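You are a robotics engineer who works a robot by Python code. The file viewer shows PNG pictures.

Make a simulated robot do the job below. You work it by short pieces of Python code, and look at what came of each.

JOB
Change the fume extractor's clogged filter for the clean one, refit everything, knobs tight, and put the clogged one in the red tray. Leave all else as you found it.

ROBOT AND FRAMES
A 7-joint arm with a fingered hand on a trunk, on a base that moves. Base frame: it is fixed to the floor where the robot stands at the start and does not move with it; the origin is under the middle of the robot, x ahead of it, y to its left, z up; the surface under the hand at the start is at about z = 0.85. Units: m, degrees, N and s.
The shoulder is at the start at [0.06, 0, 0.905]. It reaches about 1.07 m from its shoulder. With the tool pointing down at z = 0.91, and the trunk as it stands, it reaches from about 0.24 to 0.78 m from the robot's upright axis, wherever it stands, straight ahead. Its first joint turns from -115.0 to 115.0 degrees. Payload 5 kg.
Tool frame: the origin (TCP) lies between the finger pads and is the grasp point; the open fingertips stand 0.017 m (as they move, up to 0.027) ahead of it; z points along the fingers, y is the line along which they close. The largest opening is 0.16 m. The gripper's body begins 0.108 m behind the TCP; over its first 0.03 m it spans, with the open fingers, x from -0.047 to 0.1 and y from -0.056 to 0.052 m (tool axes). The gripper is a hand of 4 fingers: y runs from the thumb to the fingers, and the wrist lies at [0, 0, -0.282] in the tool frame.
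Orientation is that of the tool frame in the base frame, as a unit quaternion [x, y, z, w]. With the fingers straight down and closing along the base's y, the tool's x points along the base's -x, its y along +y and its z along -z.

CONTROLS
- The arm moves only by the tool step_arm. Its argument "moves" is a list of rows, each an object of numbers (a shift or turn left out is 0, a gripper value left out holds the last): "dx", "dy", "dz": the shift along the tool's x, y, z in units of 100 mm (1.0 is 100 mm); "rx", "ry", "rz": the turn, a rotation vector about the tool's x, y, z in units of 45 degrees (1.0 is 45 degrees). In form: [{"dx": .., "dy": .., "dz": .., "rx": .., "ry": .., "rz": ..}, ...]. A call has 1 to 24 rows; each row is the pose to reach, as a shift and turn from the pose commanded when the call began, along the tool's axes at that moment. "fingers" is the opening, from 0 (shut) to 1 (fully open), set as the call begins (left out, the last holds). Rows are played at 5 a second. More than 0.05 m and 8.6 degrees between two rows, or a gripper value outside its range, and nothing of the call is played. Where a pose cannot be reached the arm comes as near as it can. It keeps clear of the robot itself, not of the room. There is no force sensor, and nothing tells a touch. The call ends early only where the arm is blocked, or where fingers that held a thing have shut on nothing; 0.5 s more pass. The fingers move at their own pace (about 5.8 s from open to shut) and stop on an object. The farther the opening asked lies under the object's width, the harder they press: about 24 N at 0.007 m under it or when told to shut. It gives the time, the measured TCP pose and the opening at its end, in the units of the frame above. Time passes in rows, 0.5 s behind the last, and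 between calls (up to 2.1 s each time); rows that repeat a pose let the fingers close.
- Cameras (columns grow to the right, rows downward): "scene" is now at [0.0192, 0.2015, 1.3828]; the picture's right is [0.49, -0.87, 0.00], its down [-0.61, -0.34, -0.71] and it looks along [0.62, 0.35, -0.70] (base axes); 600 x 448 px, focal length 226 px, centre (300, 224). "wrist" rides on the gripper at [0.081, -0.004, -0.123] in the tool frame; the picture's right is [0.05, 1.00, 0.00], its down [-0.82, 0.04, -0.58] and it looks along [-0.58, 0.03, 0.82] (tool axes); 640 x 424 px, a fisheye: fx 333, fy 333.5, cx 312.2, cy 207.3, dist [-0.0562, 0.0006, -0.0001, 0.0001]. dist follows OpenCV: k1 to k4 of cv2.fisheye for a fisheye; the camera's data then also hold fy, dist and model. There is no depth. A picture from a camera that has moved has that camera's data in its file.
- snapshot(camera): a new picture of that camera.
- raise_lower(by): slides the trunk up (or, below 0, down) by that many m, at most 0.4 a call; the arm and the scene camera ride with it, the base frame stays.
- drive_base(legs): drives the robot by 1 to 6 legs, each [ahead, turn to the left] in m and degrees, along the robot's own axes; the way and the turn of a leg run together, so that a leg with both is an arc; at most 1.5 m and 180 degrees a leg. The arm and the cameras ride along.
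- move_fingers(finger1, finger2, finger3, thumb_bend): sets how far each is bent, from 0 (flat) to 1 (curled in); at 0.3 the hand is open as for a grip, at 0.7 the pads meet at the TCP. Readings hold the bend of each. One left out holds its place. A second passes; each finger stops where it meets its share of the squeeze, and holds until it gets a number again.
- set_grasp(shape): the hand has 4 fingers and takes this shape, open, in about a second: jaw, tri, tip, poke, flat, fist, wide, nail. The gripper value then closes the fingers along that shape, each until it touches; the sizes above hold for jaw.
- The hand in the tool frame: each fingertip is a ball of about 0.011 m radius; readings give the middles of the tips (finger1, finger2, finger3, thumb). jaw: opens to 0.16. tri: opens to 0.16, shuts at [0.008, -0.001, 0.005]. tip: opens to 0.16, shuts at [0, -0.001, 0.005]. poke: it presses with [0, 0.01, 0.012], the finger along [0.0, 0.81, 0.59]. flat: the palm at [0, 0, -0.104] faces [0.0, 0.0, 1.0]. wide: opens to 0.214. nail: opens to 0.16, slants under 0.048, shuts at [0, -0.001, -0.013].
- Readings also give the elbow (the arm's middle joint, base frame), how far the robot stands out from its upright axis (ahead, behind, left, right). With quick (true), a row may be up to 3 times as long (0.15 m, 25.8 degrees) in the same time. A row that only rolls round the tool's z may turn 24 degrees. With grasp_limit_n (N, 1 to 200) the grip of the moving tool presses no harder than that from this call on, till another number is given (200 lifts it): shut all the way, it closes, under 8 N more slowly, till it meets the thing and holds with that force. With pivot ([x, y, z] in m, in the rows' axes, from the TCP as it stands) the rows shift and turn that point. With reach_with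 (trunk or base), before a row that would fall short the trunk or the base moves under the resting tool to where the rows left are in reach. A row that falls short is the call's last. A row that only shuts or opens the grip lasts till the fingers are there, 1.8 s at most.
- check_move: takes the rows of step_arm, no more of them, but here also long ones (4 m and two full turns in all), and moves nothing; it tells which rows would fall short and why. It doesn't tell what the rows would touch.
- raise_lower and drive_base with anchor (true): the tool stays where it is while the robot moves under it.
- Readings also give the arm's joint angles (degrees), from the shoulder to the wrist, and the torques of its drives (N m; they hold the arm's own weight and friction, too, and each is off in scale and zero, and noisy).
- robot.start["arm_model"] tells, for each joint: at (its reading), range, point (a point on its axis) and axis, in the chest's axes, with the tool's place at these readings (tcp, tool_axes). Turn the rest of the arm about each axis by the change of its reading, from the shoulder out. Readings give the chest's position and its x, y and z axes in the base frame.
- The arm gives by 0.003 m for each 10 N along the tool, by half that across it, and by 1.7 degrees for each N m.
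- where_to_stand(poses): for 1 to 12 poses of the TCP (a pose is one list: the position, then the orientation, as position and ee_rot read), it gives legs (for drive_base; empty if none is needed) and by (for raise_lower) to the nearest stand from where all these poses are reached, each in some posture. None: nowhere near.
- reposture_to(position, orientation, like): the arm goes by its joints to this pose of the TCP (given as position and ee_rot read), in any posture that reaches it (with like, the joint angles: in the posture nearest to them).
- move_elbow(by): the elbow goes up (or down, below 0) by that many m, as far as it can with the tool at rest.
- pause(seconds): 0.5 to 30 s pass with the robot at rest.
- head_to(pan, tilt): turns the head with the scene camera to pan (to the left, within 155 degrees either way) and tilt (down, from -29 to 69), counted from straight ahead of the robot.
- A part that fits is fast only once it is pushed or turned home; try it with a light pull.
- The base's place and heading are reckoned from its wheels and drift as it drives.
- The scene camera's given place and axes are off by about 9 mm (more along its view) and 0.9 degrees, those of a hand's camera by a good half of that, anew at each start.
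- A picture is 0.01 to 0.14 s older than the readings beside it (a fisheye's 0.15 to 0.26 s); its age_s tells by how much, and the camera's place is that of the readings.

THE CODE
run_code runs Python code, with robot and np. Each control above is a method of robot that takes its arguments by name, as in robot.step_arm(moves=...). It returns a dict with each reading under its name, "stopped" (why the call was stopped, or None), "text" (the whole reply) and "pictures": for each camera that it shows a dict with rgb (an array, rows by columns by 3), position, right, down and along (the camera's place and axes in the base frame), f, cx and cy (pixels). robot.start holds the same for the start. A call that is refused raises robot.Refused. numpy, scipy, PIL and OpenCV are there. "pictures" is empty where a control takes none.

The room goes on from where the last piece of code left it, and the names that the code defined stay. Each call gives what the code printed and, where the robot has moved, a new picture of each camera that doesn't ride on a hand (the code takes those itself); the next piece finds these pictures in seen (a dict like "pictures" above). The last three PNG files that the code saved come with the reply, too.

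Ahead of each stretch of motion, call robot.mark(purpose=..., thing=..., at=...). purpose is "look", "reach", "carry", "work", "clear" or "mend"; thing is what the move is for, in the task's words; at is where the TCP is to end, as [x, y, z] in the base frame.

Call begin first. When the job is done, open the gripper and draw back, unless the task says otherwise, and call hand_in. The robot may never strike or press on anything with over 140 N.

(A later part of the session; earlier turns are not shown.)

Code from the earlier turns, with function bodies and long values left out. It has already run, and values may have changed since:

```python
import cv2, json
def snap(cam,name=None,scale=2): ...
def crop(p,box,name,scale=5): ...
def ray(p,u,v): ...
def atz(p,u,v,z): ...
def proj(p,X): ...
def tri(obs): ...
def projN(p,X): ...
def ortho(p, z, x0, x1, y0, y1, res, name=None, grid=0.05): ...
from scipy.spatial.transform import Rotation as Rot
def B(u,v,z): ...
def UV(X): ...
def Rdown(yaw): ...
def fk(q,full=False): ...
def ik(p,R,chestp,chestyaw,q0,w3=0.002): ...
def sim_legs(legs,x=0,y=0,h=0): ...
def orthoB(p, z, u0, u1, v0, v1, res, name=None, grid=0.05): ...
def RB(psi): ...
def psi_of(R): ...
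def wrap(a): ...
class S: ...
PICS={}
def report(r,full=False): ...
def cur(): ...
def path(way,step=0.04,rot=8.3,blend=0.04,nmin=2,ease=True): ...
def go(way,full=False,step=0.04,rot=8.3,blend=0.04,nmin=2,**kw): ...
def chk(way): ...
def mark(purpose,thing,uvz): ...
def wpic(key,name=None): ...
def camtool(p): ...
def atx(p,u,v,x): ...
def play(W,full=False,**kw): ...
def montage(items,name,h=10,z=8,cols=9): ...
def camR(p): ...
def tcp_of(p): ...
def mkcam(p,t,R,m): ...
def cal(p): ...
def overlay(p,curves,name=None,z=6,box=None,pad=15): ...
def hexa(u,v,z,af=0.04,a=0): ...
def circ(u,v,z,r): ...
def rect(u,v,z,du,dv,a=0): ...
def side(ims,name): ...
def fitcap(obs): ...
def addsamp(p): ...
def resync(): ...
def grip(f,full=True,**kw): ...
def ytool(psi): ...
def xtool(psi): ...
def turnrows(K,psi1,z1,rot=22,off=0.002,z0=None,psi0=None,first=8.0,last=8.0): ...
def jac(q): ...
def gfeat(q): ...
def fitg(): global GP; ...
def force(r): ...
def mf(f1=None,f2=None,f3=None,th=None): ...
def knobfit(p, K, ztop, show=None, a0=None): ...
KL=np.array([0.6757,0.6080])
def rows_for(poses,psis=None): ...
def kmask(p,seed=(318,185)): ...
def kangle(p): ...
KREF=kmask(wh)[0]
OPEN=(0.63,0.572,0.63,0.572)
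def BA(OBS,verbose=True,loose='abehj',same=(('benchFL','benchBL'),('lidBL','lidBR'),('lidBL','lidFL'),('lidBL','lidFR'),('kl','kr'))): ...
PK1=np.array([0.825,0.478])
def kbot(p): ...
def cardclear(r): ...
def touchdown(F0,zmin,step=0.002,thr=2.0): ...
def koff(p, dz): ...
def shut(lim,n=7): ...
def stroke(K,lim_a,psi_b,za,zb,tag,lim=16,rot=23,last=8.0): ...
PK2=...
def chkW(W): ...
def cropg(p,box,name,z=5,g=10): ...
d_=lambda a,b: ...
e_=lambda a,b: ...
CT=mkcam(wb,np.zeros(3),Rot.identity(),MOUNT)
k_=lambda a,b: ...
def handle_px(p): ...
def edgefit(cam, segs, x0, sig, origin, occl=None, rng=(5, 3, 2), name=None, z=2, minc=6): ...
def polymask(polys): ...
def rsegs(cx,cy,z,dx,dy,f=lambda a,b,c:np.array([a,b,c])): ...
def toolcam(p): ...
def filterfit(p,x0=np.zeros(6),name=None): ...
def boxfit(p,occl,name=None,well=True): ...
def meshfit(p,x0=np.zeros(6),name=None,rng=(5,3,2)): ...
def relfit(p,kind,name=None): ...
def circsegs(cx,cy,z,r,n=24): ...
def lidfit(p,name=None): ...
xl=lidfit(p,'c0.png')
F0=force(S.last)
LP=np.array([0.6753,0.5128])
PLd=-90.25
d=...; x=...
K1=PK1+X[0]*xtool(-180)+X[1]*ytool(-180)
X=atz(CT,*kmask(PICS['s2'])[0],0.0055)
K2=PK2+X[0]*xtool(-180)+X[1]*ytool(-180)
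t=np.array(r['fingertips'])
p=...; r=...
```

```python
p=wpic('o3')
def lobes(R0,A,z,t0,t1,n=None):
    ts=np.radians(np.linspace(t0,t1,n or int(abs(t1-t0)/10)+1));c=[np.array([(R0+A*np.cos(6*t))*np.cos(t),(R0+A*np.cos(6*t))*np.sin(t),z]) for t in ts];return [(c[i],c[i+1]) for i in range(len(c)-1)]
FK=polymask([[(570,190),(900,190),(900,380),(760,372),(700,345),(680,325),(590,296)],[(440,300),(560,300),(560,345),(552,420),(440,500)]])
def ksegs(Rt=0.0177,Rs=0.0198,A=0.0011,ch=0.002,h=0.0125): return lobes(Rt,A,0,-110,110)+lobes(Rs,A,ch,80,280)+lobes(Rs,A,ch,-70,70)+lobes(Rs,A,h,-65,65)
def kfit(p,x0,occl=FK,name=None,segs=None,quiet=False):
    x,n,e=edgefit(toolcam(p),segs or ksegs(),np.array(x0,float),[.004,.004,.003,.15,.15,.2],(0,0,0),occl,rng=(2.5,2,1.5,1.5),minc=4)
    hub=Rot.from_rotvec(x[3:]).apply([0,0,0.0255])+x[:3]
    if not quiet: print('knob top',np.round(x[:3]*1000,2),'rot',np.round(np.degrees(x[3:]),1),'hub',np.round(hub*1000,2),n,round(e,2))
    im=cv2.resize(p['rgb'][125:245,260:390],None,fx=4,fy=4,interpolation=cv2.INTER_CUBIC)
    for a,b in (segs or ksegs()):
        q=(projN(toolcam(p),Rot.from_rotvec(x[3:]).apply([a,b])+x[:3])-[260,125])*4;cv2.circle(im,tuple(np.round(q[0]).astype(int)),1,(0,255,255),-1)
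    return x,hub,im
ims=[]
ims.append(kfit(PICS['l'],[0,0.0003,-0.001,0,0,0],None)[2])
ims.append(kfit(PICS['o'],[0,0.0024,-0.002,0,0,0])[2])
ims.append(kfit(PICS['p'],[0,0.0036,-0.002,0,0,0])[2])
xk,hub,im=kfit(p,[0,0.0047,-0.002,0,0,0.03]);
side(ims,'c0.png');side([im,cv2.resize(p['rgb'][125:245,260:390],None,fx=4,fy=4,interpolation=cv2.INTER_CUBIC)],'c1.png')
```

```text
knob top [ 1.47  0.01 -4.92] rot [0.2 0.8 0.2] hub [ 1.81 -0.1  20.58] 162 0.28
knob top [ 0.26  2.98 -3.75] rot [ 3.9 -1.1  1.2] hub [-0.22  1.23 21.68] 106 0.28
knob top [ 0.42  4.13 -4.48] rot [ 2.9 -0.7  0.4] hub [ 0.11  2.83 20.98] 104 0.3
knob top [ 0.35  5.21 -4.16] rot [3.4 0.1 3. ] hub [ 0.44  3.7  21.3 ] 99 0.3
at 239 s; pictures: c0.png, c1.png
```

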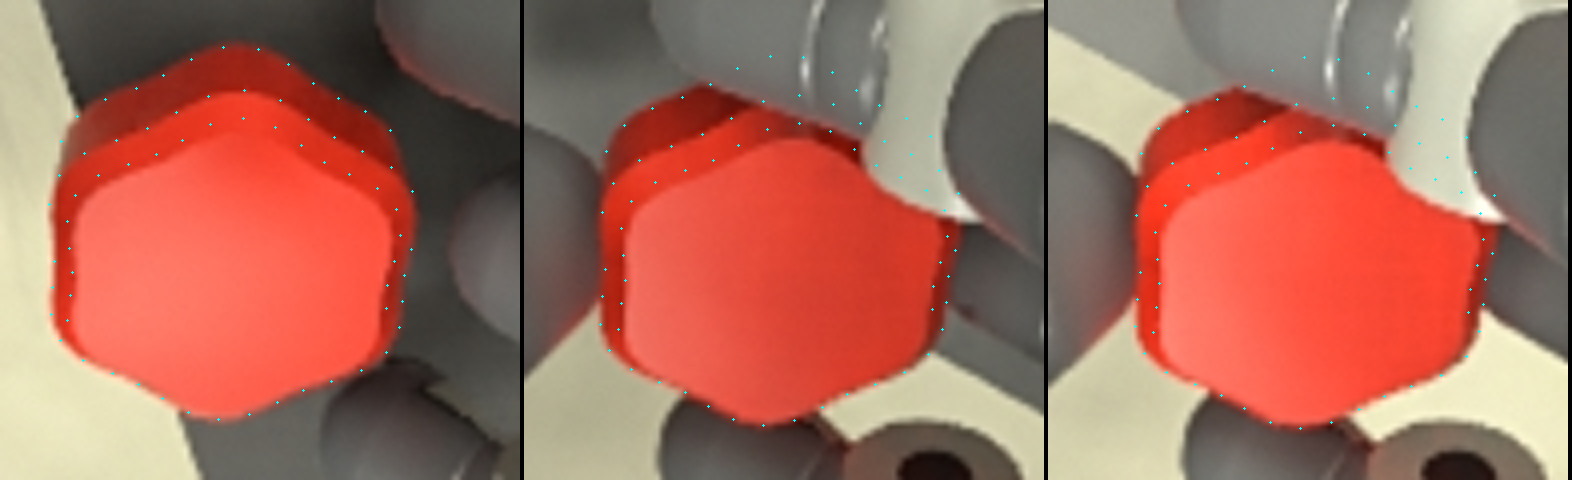

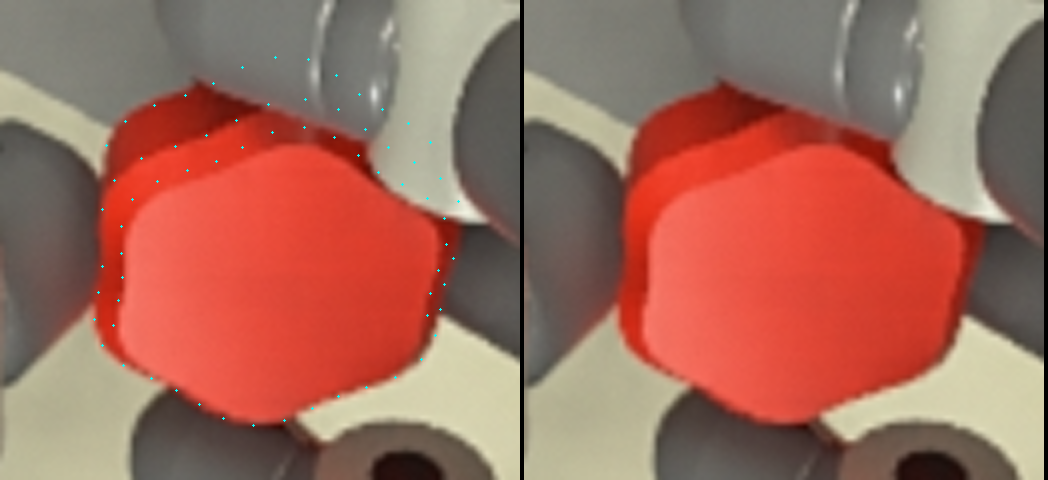

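```python
LC=np.array([0.6755,0.5155])
def wcirc(u,v,z,r): return [(B(*a),B(*b)) for a,b in circsegs(u,v,z,r)]
def lidworld(p,occl,name=None,yaw0=0):
    segs=rsegs(*LC,0.9907,0.148,0.2186,B)+wcirc(*LC,1.0235,0.029)+wcirc(*LC,1.0235,0.020)
    t=tcp_of(p)[0]
    x,n,e=edgefit(cal(p),segs,np.array([0,0,0,0,0,yaw0]),[.005,.005,.003,.001,.001,.03],np.r_[t[:2],0.9907],occl,name=name,minc=3,rng=(6,3,2,1.5))
    T=lambda q:UV(Rot.from_rotvec(x[3:]).apply(B(*q)-np.r_[t[:2],0.9907])+np.r_[t[:2],0.9907]+x[:3])
    print('lid',np.round(UV(x[:3])*1000,2),np.round(np.degrees(x[3:]),2),n,round(e,2));return T
FKN=polymask([[(370,340),(480,305),(560,280),(575,200),(840,200),(910,280),(1040,320),(1200,700),(1200,848),(760,848),(760,650),(660,540),(580,500),(520,520),(440,540),(390,580),(455,848),(180,848),(180,430),(340,400)]])
FOP=polymask([[(280,340),(400,300),(480,320),(470,420),(430,510),(370,530),(330,580),(455,848),(120,848),(120,430),(280,400)],[(800,225),(860,200),(1020,240),(1170,360),(1200,700),(1200,848),(820,848),(820,600),(755,480),(780,360)]])
T=lidworld(PICS['l2'],FOP,'c0.png');c=cal(PICS['l2'])
for nm,uv,K in[('L',(159.7,60.8),(0.6755,0.608)),('R',(341.7,238.7),(0.6755,0.423))]:
    q=T((*K,1.0105));print(nm,'stud minus hole',(UV(atz(c,*uv,q[2]))-q)*1000)
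def studtool(p,T,K):
    t,R=tcp_of(p);return R.inv().apply(B(*T((*K,1.005)))-t)*1000
for k in('o','n','p','o3'):
    T=lidworld(PICS[k],FKN,'c1.png');print(k,'hole in tool',studtool(PICS[k],T,(0.6755,0.608)))
side([cv2.resize(PICS['l2']['rgb'][40:75,145:185],None,fx=12,fy=12,interpolation=cv2.INTER_CUBIC),cv2.resize(PICS['l2']['rgb'][212:247,322:362],None,fx=12,fy=12,interpolation=cv2.INTER_CUBIC)],'c2.png')
```

```text
lid [ 1.76 -1.82  1.45] [-0.02 -0.07 -2.31] 336 0.27
L stud minus hole [ 0.2306 -0.5389  0.    ]
R stud minus hole [0.3562 1.0902 0.    ]
lid [0.77 0.15 2.35] [ 0.03 -0.05 -0.47] 200 0.24
o hole in tool [ 0.2496  0.8461 19.1871]
lid [0.47 0.24 1.12] [ 0.03 -0.06  2.55] 185 0.24
n hole in tool [ 0.2454  1.0868 15.7666]
lid [ 1.05 -0.06  2.  ] [-0.02  0.01 -0.4 ] 199 0.24
p hole in tool [ 0.4618 -0.8288 49.7936]
lid [2.26 1.95 0.62] [-0.   -0.02 -0.24] 200 0.24
o3 hole in tool [-0.5331  0.9267 36.8528]
at 239 s; pictures: c0.png, c1.png, c2.png
```

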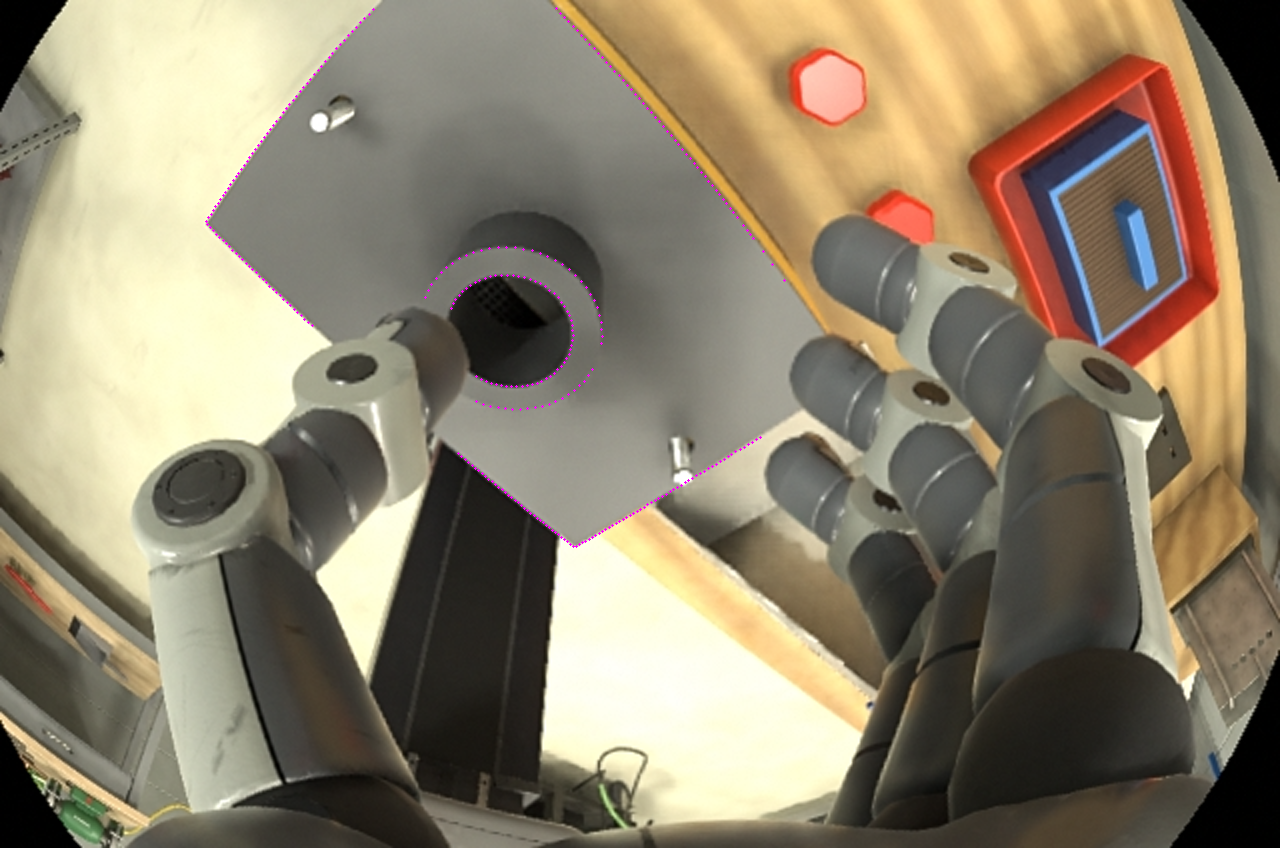

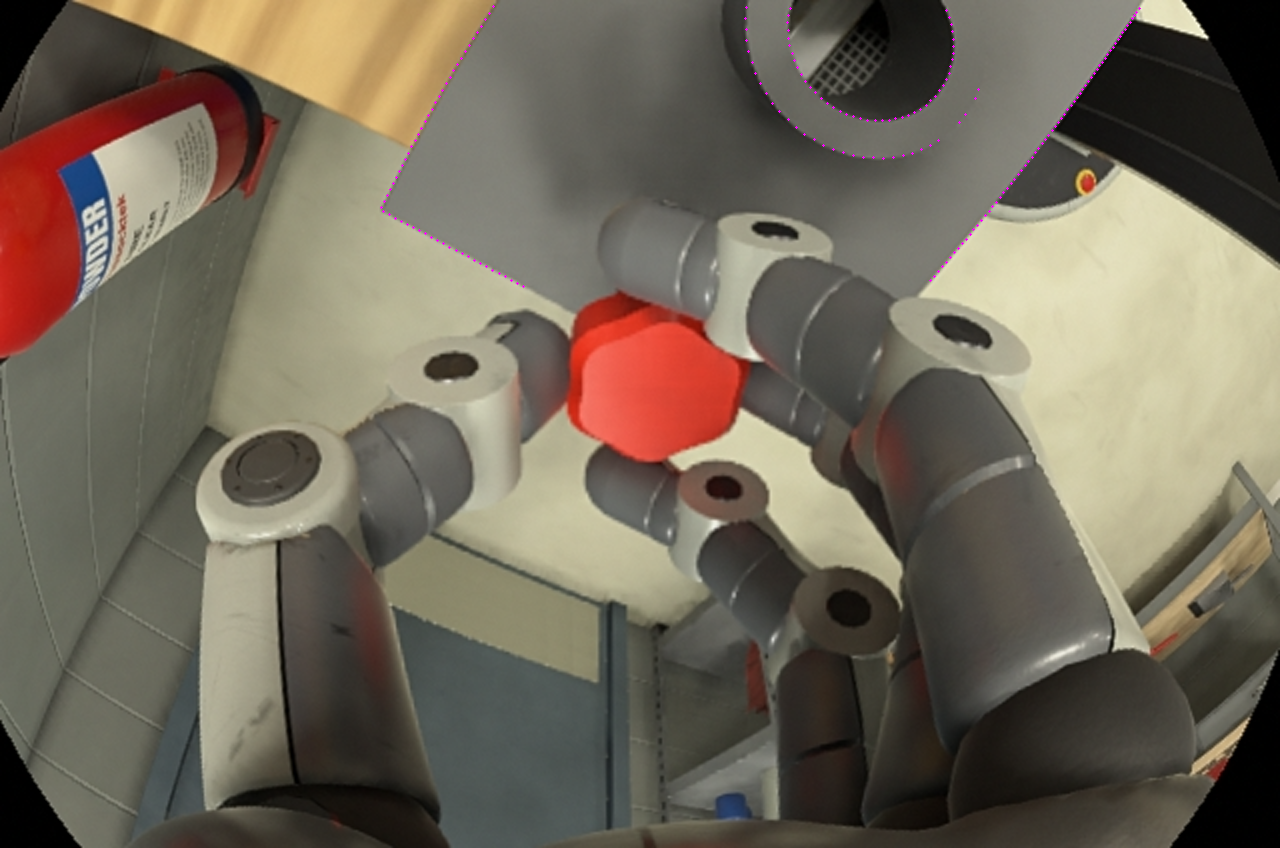

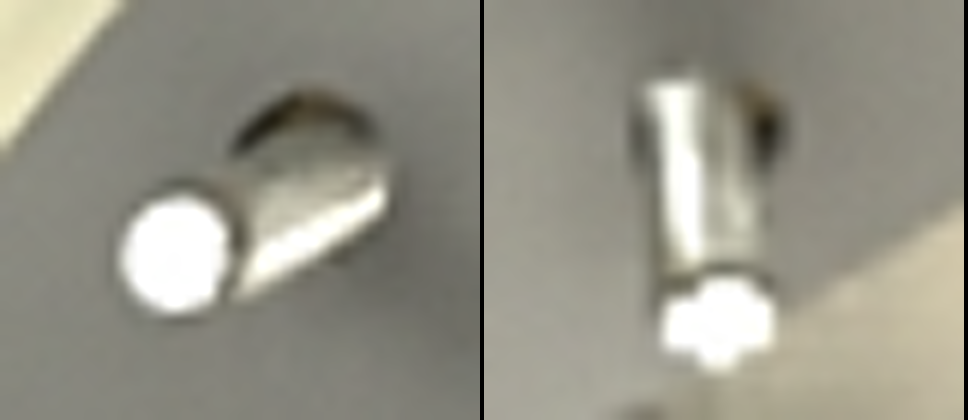

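```python
F0=force(S.last)
Q=cur()[:2]-0.0008*xtool(120)-0.0020*ytool(120);print(Q)
r=play([(*Q,z,120) for z in(1.041,1.037,1.033,1.030,1.029)]);d=force(r)-F0;print(d)
p=wpic('p3','wp3.png');x,_,_=kfit(p,xk)
if d[2]>-3 and np.abs(np.degrees(x[3:5]-xk[3:5])).max()<4 and abs(kbot(p)[2]-231.5)<3:
    r=play([(*Q,z,120) for z in(1.025,1.021,1.018,1.017)]);d=force(r)-F0;print(d)
    p=wpic('q3','wq3.png');x,_,_=kfit(p,xk);T=lidworld(p,FKN);print(studtool(p,T,(0.6755,0.608)))
```

```text
[0.6796 0.6112]
t 240.2 uvz [0.6798 0.6122 1.0294] err mm [0.1 1.  0.4] rot err [-0.26  0.22 -0.16] open 0.017 stopped None
   q [10.3, 43.4, 48.3, 91.4, -55.9, 72.9, -160.1] tau [1.89, -27.66, 5.04, -8.63, -0.21, 0.04, -0.17] chest z 1.2072
[ 0.9381  0.3885 -0.2047  0.0583]
knob top [ 0.33  4.76 -4.33] rot [ 2.6 -0.1  4.2] hub [ 0.31  3.6  21.15] 111 0.39
t 241.3 uvz [0.679  0.6108 1.0182] err mm [-0.6 -0.4  1.2] rot err [-0.26  0.22 -0.05] open 0.017 stopped None
   q [10.1, 44.2, 47.9, 91.8, -56.2, 71.6, -159.2] tau [2.03, -25.1, 5.56, -7.53, -0.32, -0.03, -0.2] chest z 1.2062
[ 0.7874  1.0475 -3.6874  0.1349]
knob top [-1.45  4.7  -2.88] rot [0.8 1.2 3.5] hub [-0.89  4.35 22.61] 109 0.34
lid [1.37 0.67 0.33] [ 0.02 -0.07 -0.18] 194 0.24
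[ 0.2965  3.3148 12.2814]
at 241 s; pictures: scene, wp3.png, wq3.png
```

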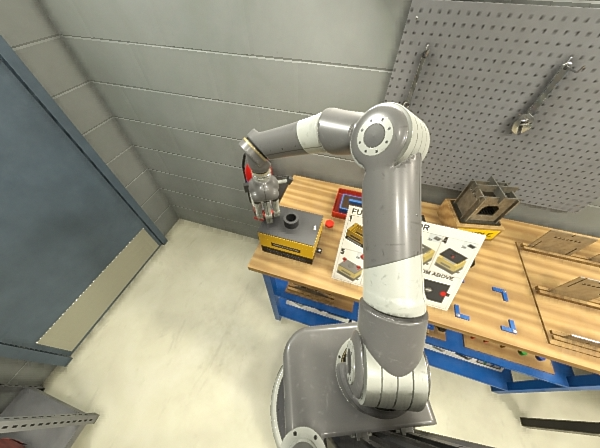

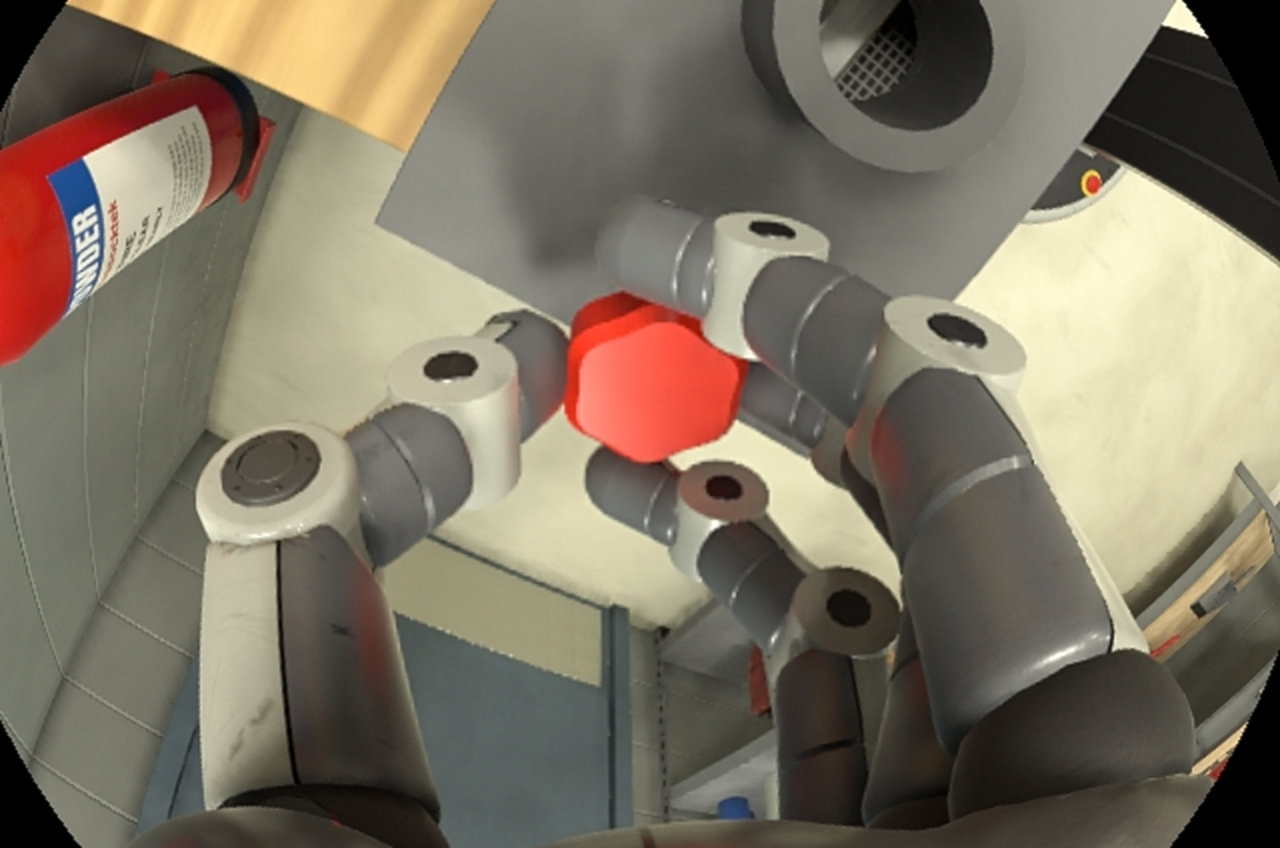

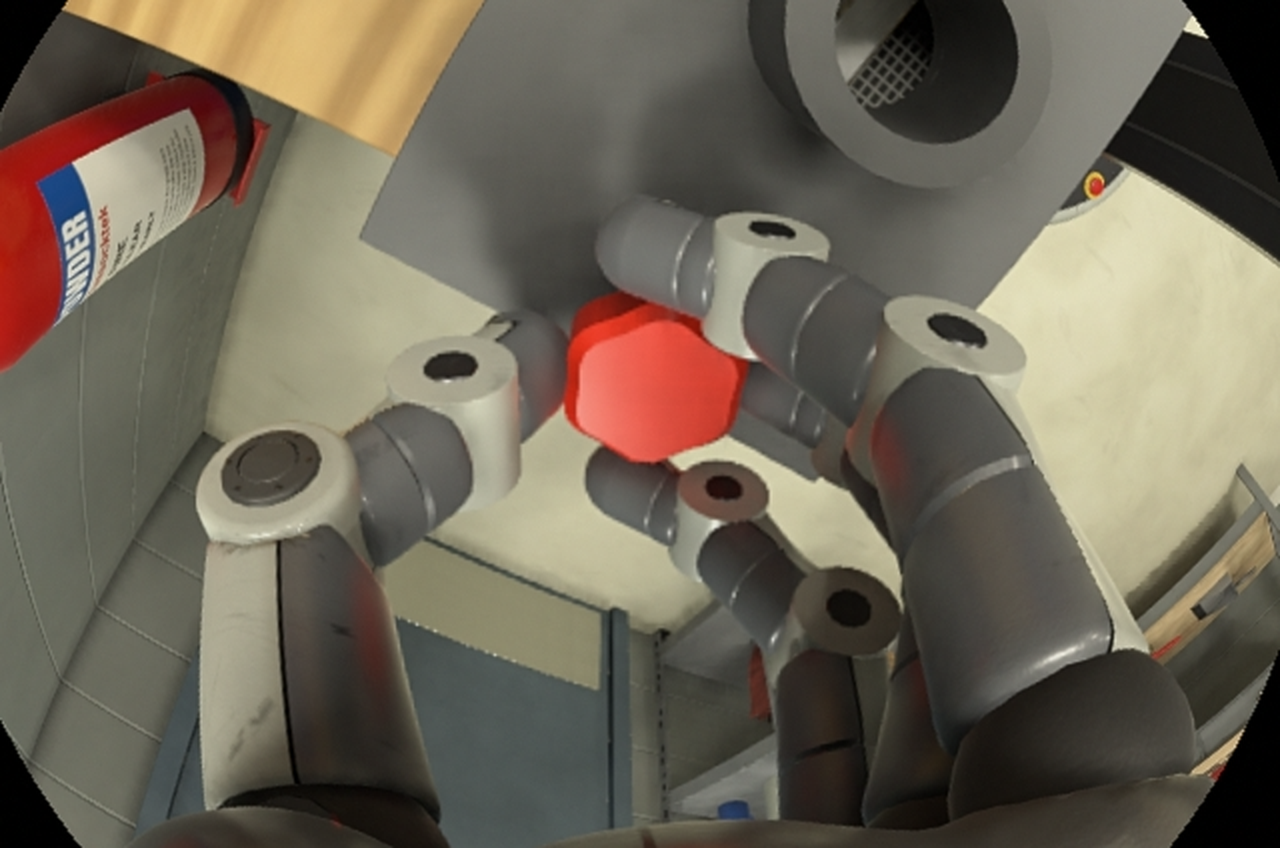

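```python
KL2=np.array([0.6759,0.6084])
mark("work","left knob",(*KL2,1.015))
W=turnrows(KL2,-240,1.0158,rot=17,off=0.003)
try: r=play(W,True)
except robot.Refused as e:
    print(e);r=play(W,True,quick=True)
F=force(r);print(F)
p=wpic('r3','wr3.png')
c0=cur();r=play([(c0[0],c0[1],1.0185,c0[3]),(c0[0],c0[1],1.0205,c0[3])]);F2=force(r);print('pull',F2)
p=wpic('s3');print(kbot(p),UV(tcp_of(p)[0]))
```

```text
t 246.2 uvz [0.6797 0.6103 1.0179] err mm [1.2 0.4 2.1] rot err [ 0.34 -0.13 -0.16] open 0.0171 stopped None
   q [-41.0, 36.7, -25.3, 92.5, 1.1, 64.2, 164.4] tau [2.36, -26.22, -3.91, -8.18, -0.31, 0.23, -0.12] chest z 1.2047
   tips [[0.0302, -0.0001, 0.0034], [0.0001, 0.0315, 0.0063], [-0.0296, -0.0008, 0.0023], [-0.0006, -0.0258, 0.0045]] bend [0.74, 0.6, 0.74, 0.64]
[ 0.4167  0.2397 -3.7052 -0.0048]
t 246.8 uvz [0.678  0.6115 1.0187] err mm [-0.5  1.6 -1.8] rot err [ 0.23  0.1  -0.01] open 0.0166 stopped None
   q [-41.1, 36.5, -25.3, 92.5, 0.9, 64.4, 164.4] tau [0.96, -30.83, -4.78, -9.5, -0.11, 0.92, -0.15] chest z 1.2046
pull [-2.3218 -1.0353  5.0946 -0.0118]
[270.5 372.5 231.5] [0.678  0.6105 1.0176]
at 247 s; pictures: scene, wr3.png
```

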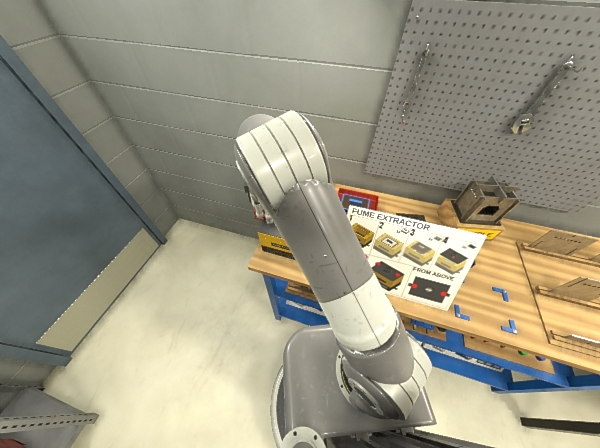

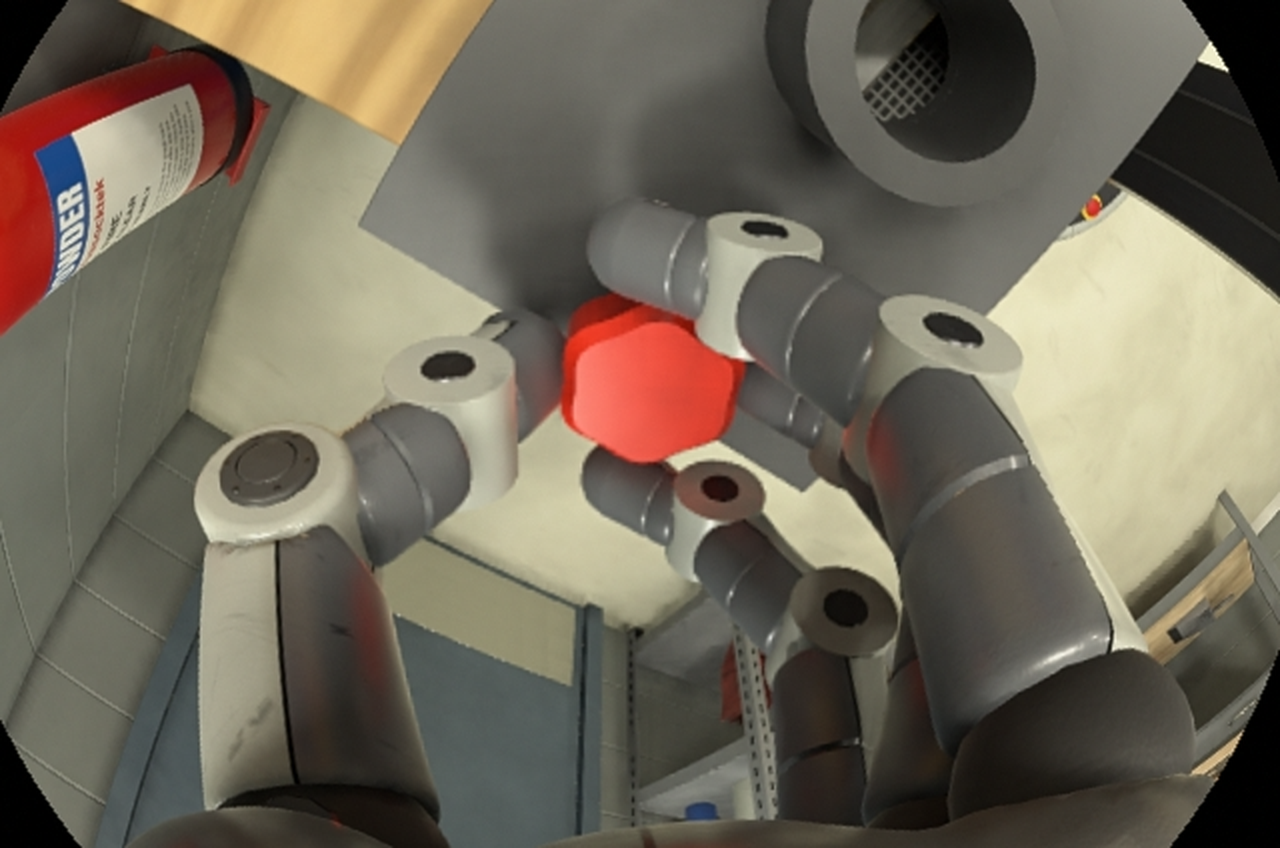

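```python
F=stroke(KL2,120,-240,1.0175,1.0160,'TL2')
if F is not None and abs(F[3])<0.25:
    F=stroke(KL2,120,-165,1.0165,1.0153,'TL3',lim=24)
```

```text
t 248.1 uvz [0.6782 0.6092 1.0205] err mm [-0.3 -0.7  0. ] rot err [ 0.16  0.02 -0.01] open 0.0478 stopped None
   q [-41.2, 36.4, -25.4, 92.5, 0.8, 64.5, 164.4] tau [1.95, -27.61, -5.36, -9.33, -0.12, 0.38, -0.22] chest z 1.2047
   tips [[0.0298, 0.0152, 0.0054], [0.0, 0.0365, 0.0061], [-0.0304, 0.0161, 0.0051], [-0.0002, -0.0396, 0.0047]] bend [0.68, 0.57, 0.68, 0.57]
   F [ 0.1 -0.1  0.2 -0. ]
   flats -243.46394927625704 -> 116.53605072374296
t 251.9 uvz [0.6751 0.6083 1.018 ] err mm [-0.8 -0.1  0.5] rot err [ 0.09 -0.08  0.26] open 0.0558 stopped None
   q [9.5, 42.7, 46.2, 93.2, -53.9, 69.6, -156.1] tau [1.79, -26.66, 4.15, -8.7, -0.22, 0.53, -0.18] chest z 1.205
   knob px [317.8373 185.8148] 6756.5 1.0867890271489091 F [ 0.5 -1.  -1.1 -0.1]
t 253.7 uvz [0.6768 0.6086 1.0169] err mm [ 0.9  0.2 -0.6] rot err [ 0.    0.   -0.14] open 0.0222 stopped None
   q [9.4, 42.8, 46.1, 93.0, -53.9, 69.7, -156.0] tau [0.55, -27.09, 5.64, -7.13, 0.35, 1.37, -0.32] chest z 1.205
   tips [[0.03, 0.0041, 0.0028], [0.0001, 0.0306, 0.007], [-0.0317, 0.0038, 0.003], [0.0004, -0.0281, 0.0042]] bend [0.73, 0.6, 0.73, 0.62]
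   F [-3.4 -2.6  1.3  0.1]
   gripped [267.5 367.5 232.5]
t 257.6 uvz [0.6783 0.6092 1.0171] err mm [2.4 0.8 1.1] rot err [-0.09  0.07  0.1 ] open 0.0213 stopped None
   q [-41.9, 36.9, -26.2, 92.7, 1.4, 64.3, 164.2] tau [2.08, -27.44, -4.12, -6.62, -0.25, 1.37, -0.08] chest z 1.2049
   tips [[0.0302, 0.0021, 0.0032], [0.0001, 0.0306, 0.007], [-0.0317, 0.0038, 0.003], [0.0006, -0.0269, 0.004]] bend [0.73, 0.6, 0.73, 0.62]
   F [-3.6 -2.7 -0.5 -0.1]
   tcp [0.6781 0.6089 1.0171] [268.5 368.5 232.5]
t 258.9 uvz [0.6754 0.6069 1.0155] err mm [-0.5 -1.5 -0.5] rot err [-0.09  0.07  0.1 ] open 0.0543 stopped None
   q [-41.9, 36.6, -26.1, 93.1, 1.5, 64.0, 164.0] tau [1.72, -28.04, -4.78, -7.9, -0.15, 0.48, -0.23] chest z 1.2049
   tips [[0.0301, 0.023, 0.0058], [0.0001, 0.0356, 0.0071], [-0.0298, 0.0238, 0.0052], [0.0004, -0.0392, 0.0044]] bend [0.64, 0.57, 0.63, 0.57]
   F [-0.8 -0.6 -0.7  0. ]
   flats -240.04455006855073 -> 119.95544993144927
t 262.7 uvz [0.6754 0.6074 1.016 ] err mm [-0.5 -1.  -0.5] rot err [-0.1   0.23  0.5 ] open 0.0553 stopped None
   q [10.3, 43.5, 47.6, 93.2, -55.3, 70.4, -159.2] tau [1.3, -27.81, 5.96, -8.07, -0.09, 0.35, -0.11] chest z 1.206
   knob px [316.6233 185.7614] 6701.0 0.4691645086811473 F [-0.3  0.2  0.  -0.1]
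t 264.5 uvz [0.6774 0.6089 1.0168] err mm [1.5 0.5 0.3] rot err [-0.1   0.23  0.03] open 0.0208 stopped None
   q [10.2, 43.7, 47.5, 92.8, -55.4, 70.6, -159.2] tau [1.02, -27.63, 5.88, -5.28, 0.52, 1.72, -0.24] chest z 1.2069
   tips [[0.0302, -0.0015, 0.0022], [0.0002, 0.0299, 0.0072], [-0.0293, -0.0012, 0.0025], [-0.0005, -0.0267, 0.0027]] bend [0.74, 0.6, 0.75, 0.62]
   F [-4.7 -3.9  0.8  0.1]
   gripped [266.5 367.5 234.5]
t 267.7 uvz [0.6747 0.6121 1.0142] err mm [-1.2  3.7 -1.1] rot err [-0.23  0.01  0.36] open 0.0182 stopped None
   q [-28.6, 34.5, -7.4, 92.8, -11.6, 62.3, 99.5] tau [3.93, -28.43, -5.4, -6.62, -1.29, 0.58, -0.13] chest z 1.2054
   tips [[0.0302, -0.0027, 0.0008], [-0.0006, 0.0308, 0.0071], [-0.0294, -0.0032, 0.0014], [-0.0008, -0.0261, 0.0036]] bend [0.75, 0.6, 0.75, 0.63]
   F [ 1.1 -5.9 -0.7 -0. ]
   tcp [0.675  0.6116 1.0149] [278.5 369.5 232.5]
at 268 s; pictures: scene, w_end.png
```

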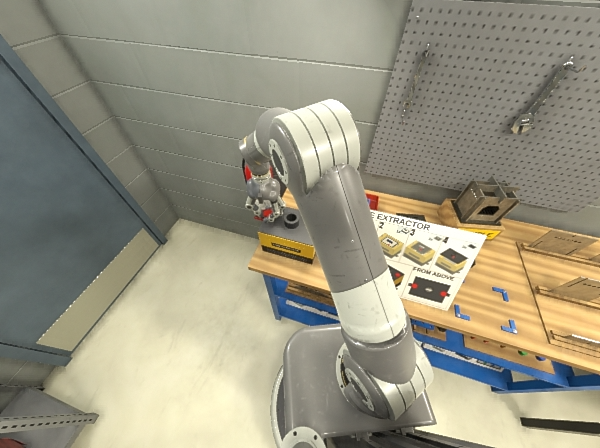

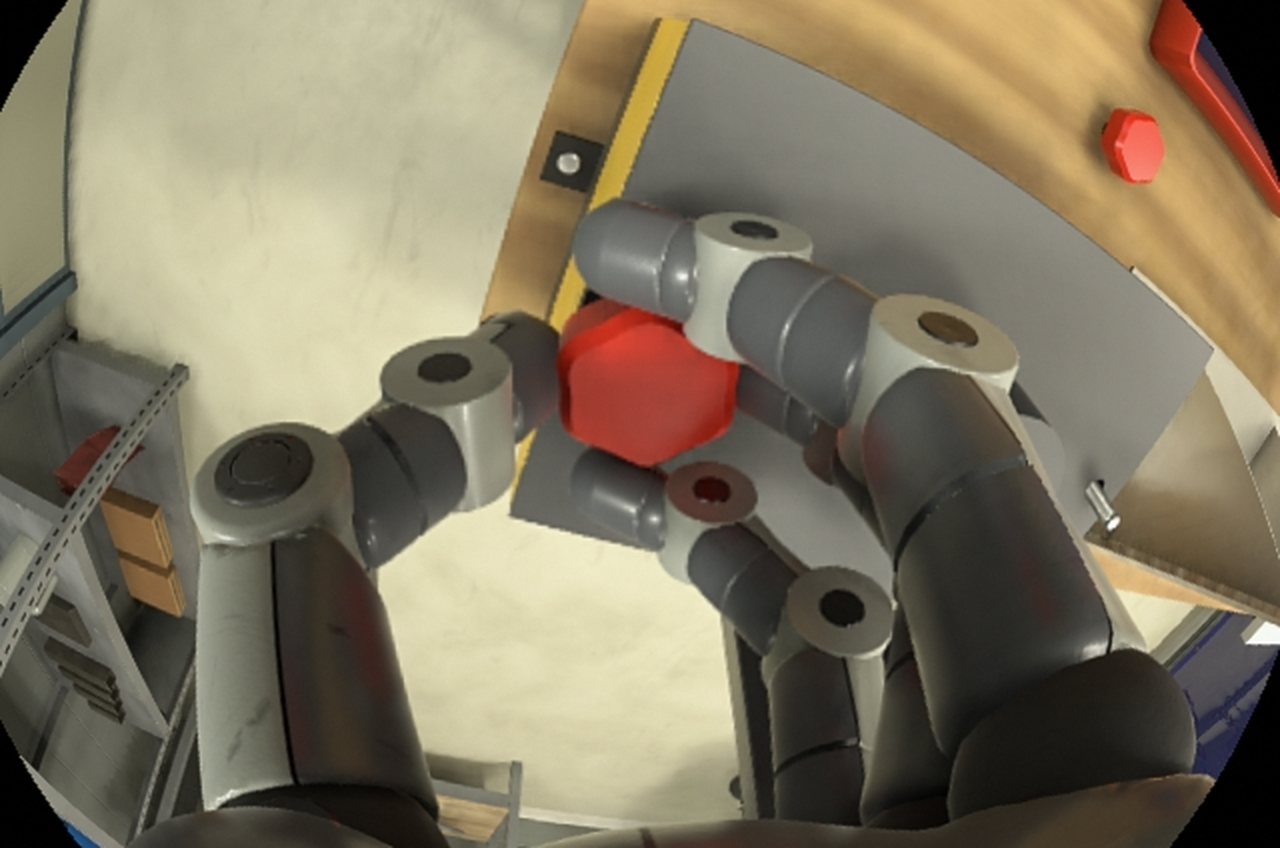

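```python
def creep(K,psi_end,z,step=26,thr=0.22,tag='cr'):
    while S.psi>psi_end+1:
        a=max(psi_end,S.psi-step);n=int(np.ceil((S.psi-a)/13))
        r=play([(*K,z,q) for q in np.linspace(S.psi,a,n+1)[1:]]);F=force(r);t7=r['joint torques'][6]+0.15
        print('   psi',round(S.psi,1),'tau7',round(t7,2),'F',np.round(F,2))
        if t7>thr or r['stopped']: return True
    return False
hit=creep(KL2,-243,1.015)
p=wpic('t3','wt3.png');print(hit)
```

```text
t 268.5 uvz [0.6755 0.6104 1.0143] err mm [-0.4  2.  -0.7] rot err [0.03 0.11 0.3 ] open 0.0182 stopped None
   q [-33.0, 34.9, -13.7, 92.9, -6.9, 62.4, 121.9] tau [3.48, -27.92, -4.68, -5.96, -0.89, 1.24, -0.15] chest z 1.2054
   psi -191.0 tau7 0.0 F [-1.96 -5.87 -0.1  -0.03]
t 269.2 uvz [0.6775 0.6108 1.0143] err mm [ 1.6  2.4 -0.7] rot err [-0.1   0.05  0.34] open 0.0182 stopped None
   q [-37.7, 35.9, -20.2, 92.7, -2.6, 63.3, 144.3] tau [1.76, -27.04, -4.64, -6.22, -0.98, 1.54, -0.11] chest z 1.2054
   psi -217.0 tau7 0.04 F [-3.43 -5.64  0.32  0.02]
t 270.0 uvz [0.6791 0.6094 1.0147] err mm [ 3.2  1.  -0.3] rot err [-0.1   0.24  0.37] open 0.018 stopped None
   q [-42.3, 37.1, -26.9, 92.6, 1.9, 64.6, 166.2] tau [0.52, -28.81, -4.47, -6.41, -0.26, 1.94, -0.08] chest z 1.2049
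   psi -243.0 tau7 0.07 F [-5.85 -3.98  2.77 -0.07]
False
at 270 s; pictures: scene, wt3.png
```

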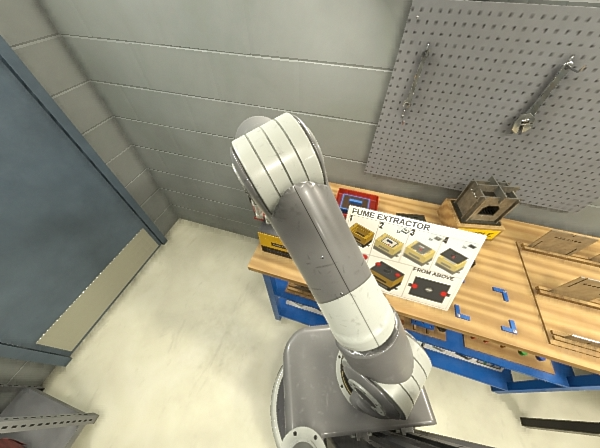

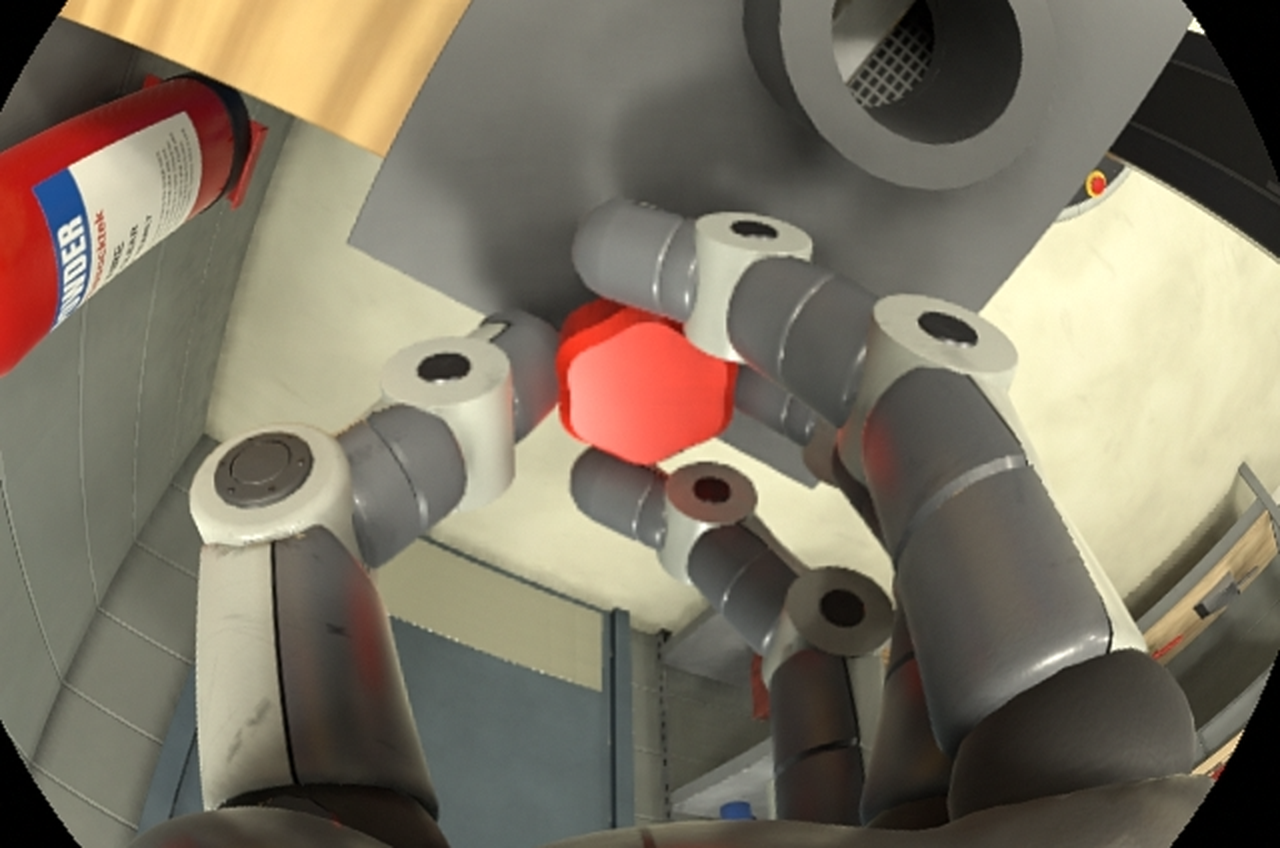

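```python
def regrip(K,lim_a,za,tag,lim=24):
    r=mf(*OPEN)
    p=wpic(tag+'r');flat=S.psi+kangle(p)
    psi_a=flat+60*np.floor((lim_a-flat)/60);print('   flats',flat,'->',psi_a)
    r=play(turnrows(K,psi_a,za,off=0,rot=23))
    p=wpic(tag+'o');c,a,_=kmask(p);ang=kangle(p);print('   knob px',c,a,ang)
    if r['stopped'] or np.linalg.norm(c-KREF)>9 or abs(ang)>9: return False
    shut(lim,8);wpic(tag+'g');return True
if regrip(KL2,62,1.0155,'TL4'):
    hit=creep(KL2,-243,1.015,step=30)
p=wpic('t4','wt4.png');print(hit)
```

```text
t 271.3 uvz [0.6765 0.6088 1.0143] err mm [ 0.6  0.4 -0.7] rot err [-0.01  0.16  0.27] open 0.0536 stopped None
   q [-42.4, 37.0, -26.9, 93.0, 1.9, 64.4, 166.3] tau [2.21, -28.33, -4.91, -8.55, -0.09, 0.3, 0.06] chest z 1.2045
   tips [[0.0301, 0.0218, 0.0055], [0.0001, 0.0372, 0.0077], [-0.0305, 0.0218, 0.0056], [-0.0005, -0.0394, 0.0043]] bend [0.64, 0.57, 0.64, 0.57]
   F [ 0.3  0.2 -0.7 -0.2]
   flats -241.02962777307724 -> 58.97037222692276
t 274.7 uvz [0.6761 0.6084 1.0145] err mm [ 0.2  0.  -1. ] rot err [-0.04  0.11  0.28] open 0.0554 stopped None
   q [3.5, 39.5, 36.8, 93.1, -45.3, 66.6, -102.7] tau [1.59, -28.15, 3.84, -8.78, -0.14, 0.29, -0.15] chest z 1.2049
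   knob px [316.7042 185.3513] 6818.5 0.6041017151565614
t 276.7 uvz [0.6773 0.607  1.0142] err mm [ 1.4 -1.4 -1.3] rot err [-0.15  0.07 -0.29] open 0.0211 stopped None
   q [3.5, 39.6, 36.7, 92.9, -45.2, 66.7, -102.7] tau [-0.39, -27.57, 6.72, -7.94, 0.76, 0.49, -0.22] chest z 1.2052
   tips [[0.0298, -0.0012, 0.002], [0.0, 0.0299, 0.0077], [-0.0306, -0.0026, 0.001], [0.0002, -0.027, 0.0028]] bend [0.75, 0.6, 0.75, 0.62]
   F [-3.6  2.3  0.4  0. ]
t 277.7 uvz [0.6769 0.6069 1.0148] err mm [ 1.  -1.5 -0.2] rot err [ 0.34  0.03 -0.01] open 0.02 stopped None
   q [0.1, 37.7, 31.2, 93.5, -40.0, 64.3, -75.2] tau [-0.6, -27.76, 6.59, -9.35, 0.94, -0.43, -0.09] chest z 1.2052
   psi 29.0 tau7 0.06 F [-1.72  6.23 -1.09 -0.09]
t 278.7 uvz [0.6759 0.6054 1.0137] err mm [-0.  -3.  -1.3] rot err [ 0.11 -0.02  0.15] open 0.0177 stopped None
   q [-4.2, 36.4, 25.2, 93.4, -35.2, 63.5, -48.3] tau [-2.61, -28.99, 6.17, -10.49, 1.1, -0.47, 0.04] chest z 1.2057
   psi -1.0 tau7 0.19 F [-1.84  7.53  0.33 -0.17]
t 279.8 uvz [0.6768 0.6043 1.0134] err mm [ 0.9 -4.1 -1.6] rot err [-0.06  0.41  0.71] open 0.017 stopped None
   q [-8.6, 35.6, 19.0, 93.3, -30.4, 62.9, -22.0] tau [-0.99, -31.34, 3.87, -12.62, 0.99, -1.22, 0.16] chest z 1.2057
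   psi -31.0 tau7 0.31 F [ 1.72  8.74  1.58 -0.37]
True
at 280 s; pictures: scene, wt4.png
```

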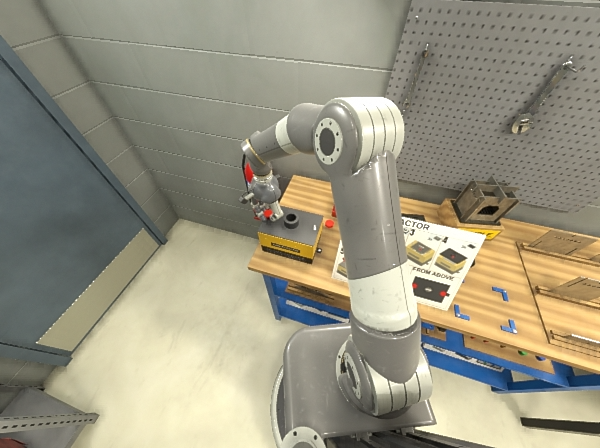

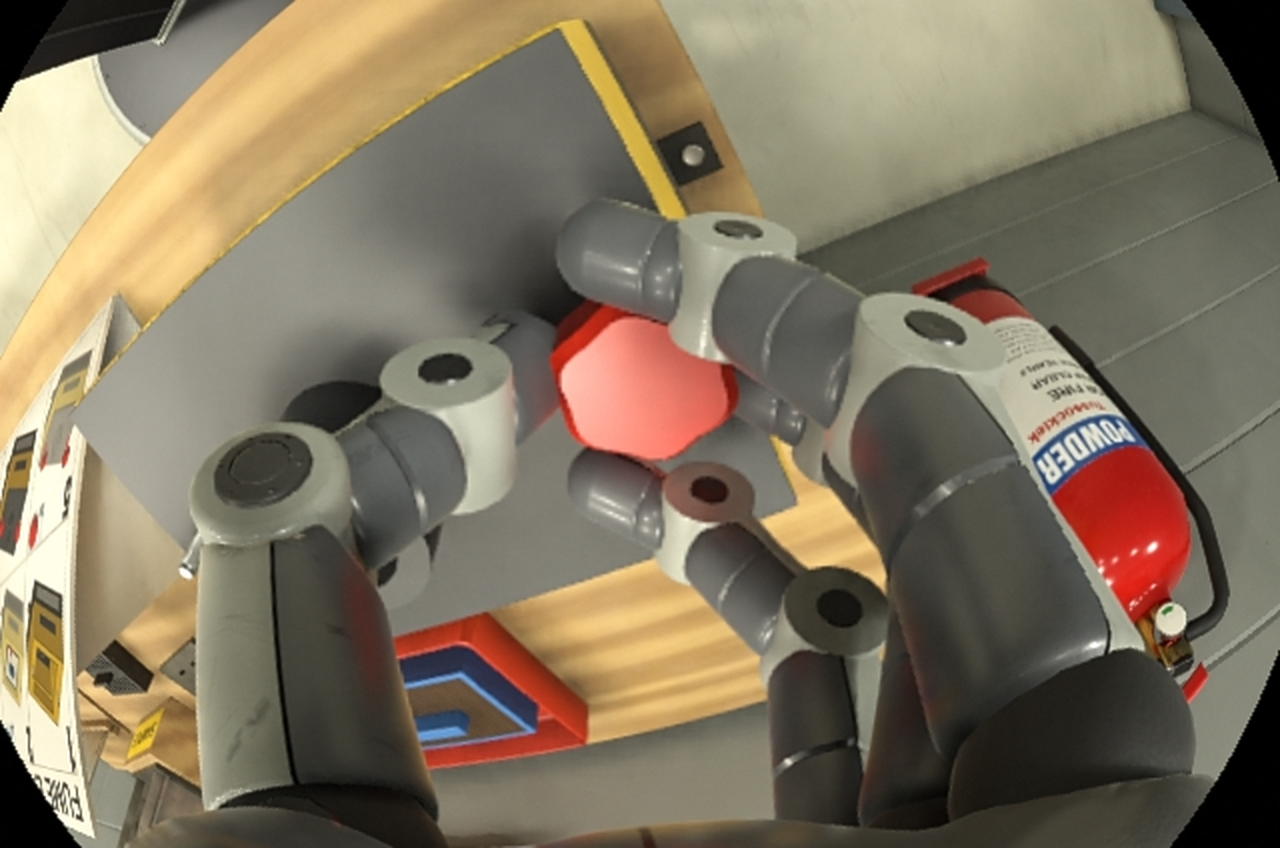

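```python
def kworld(p,occl=FK,y0=0.003):
    best=None
    for a in range(-25,35,10):
        x,n,e=edgefit(toolcam(p),ksegs(),np.array([0,y0,-0.003,0,0,np.radians(a)]),[.002,.002,.002,.02,.02,.3],(0,0,0),occl,rng=(2.5,2,1.5,1.5),minc=4)
        sc=n/(e+0.25)
        if best is None or sc>best[0]: best=(sc,x,n,e)
    T=lidworld(p,FKN);a=T((0.6755,0.608,1))-T((0.6755,0.423,1));ly=np.degrees(np.arctan2(-a[0],a[1]))
    rel=-np.degrees(best[1][5]);w=psi_of(tcp_of(p)[1])+rel-ly
    t,R=tcp_of(p);top=UV(t+R.apply(best[1][:3]));lz=T((top[0],top[1],0.9907))[2]
    print('rel',round(rel,1),'knob angle on lid',round((w+30)%60-30,1),'top over lid',round((top[2]-lz)*1000,1),best[2:]);return w
kworld(PICS['d']);kworld(PICS['e']);kworld(PICS['v']);kworld(PICS['R1']);kworld(PICS['TL4g']);kworld(PICS['t4'])
r=play([(*KL2,1.015,q) for q in(-37,-43,-48,-50)],True,grasp_limit_n=200);print(force(r),r['joint torques'][6]+0.15)
p=wpic('t5','wt5.png');kworld(p)
```

```text
lid [0.22 0.32 2.15] [-0.   -0.01 -0.12] 228 0.25
rel 0.2 knob angle on lid 0.3 top over lid 26.7 (106, 0.28245329939257824)
lid [0.19 1.23 2.68] [0.09 0.12 2.07] 284 0.49
rel -0.3 knob angle on lid -2.5 top over lid 25.1 (101, 0.2734115019678246)
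lid [-0.02 -2.61  3.29] [-0.11 -0.1  -0.5 ] 261 0.26
rel -0.9 knob angle on lid -0.3 top over lid 23.1 (114, 0.30061321350349135)
lid [ 0.3  -3.57  4.13] [-0.2 -0.1  2.2] 283 0.47
rel -0.4 knob angle on lid -22.6 top over lid 23.8 (105, 0.276345159410269)
lid [ 1.35 -0.15  1.32] [ 0.01  0.13 -0.01] 184 0.25
rel 0.3 knob angle on lid -0.9 top over lid 26.7 (102, 0.3086421023625008)
lid [ 0.92 -0.54  0.71] [ 0.08 -0.02 -0.6 ] 223 0.25
rel 17.2 knob angle on lid -12.5 top over lid 25.3 (102, 0.27582203307116804)
t 280.9 uvz [0.673  0.6047 1.0131] err mm [-2.9 -3.7 -1.9] rot err [0.1  0.35 1.15] open 0.0155 stopped None
   q [-11.4, 34.9, 15.2, 93.7, -27.2, 62.1, -5.3] tau [0.51, -32.61, 3.22, -14.14, 0.82, -1.25, 0.39] chest z 1.2057
   tips [[0.03, -0.0074, 0.002], [-0.0004, 0.0277, 0.006], [-0.03, -0.0052, 0.0007], [-0.0006, -0.0249, 0.0041]] bend [0.76, 0.61, 0.76, 0.63]
[ 2.9945  8.4817  4.1906 -0.5695] 0.54
lid [-0.29 -0.16  1.34] [ 0.04  0.03 -1.83] 251 0.35
rel 25.5 knob angle on lid -21.6 top over lid 23.5 (100, 0.28541142420781784)
at 281 s; pictures: scene, wt5.png
```

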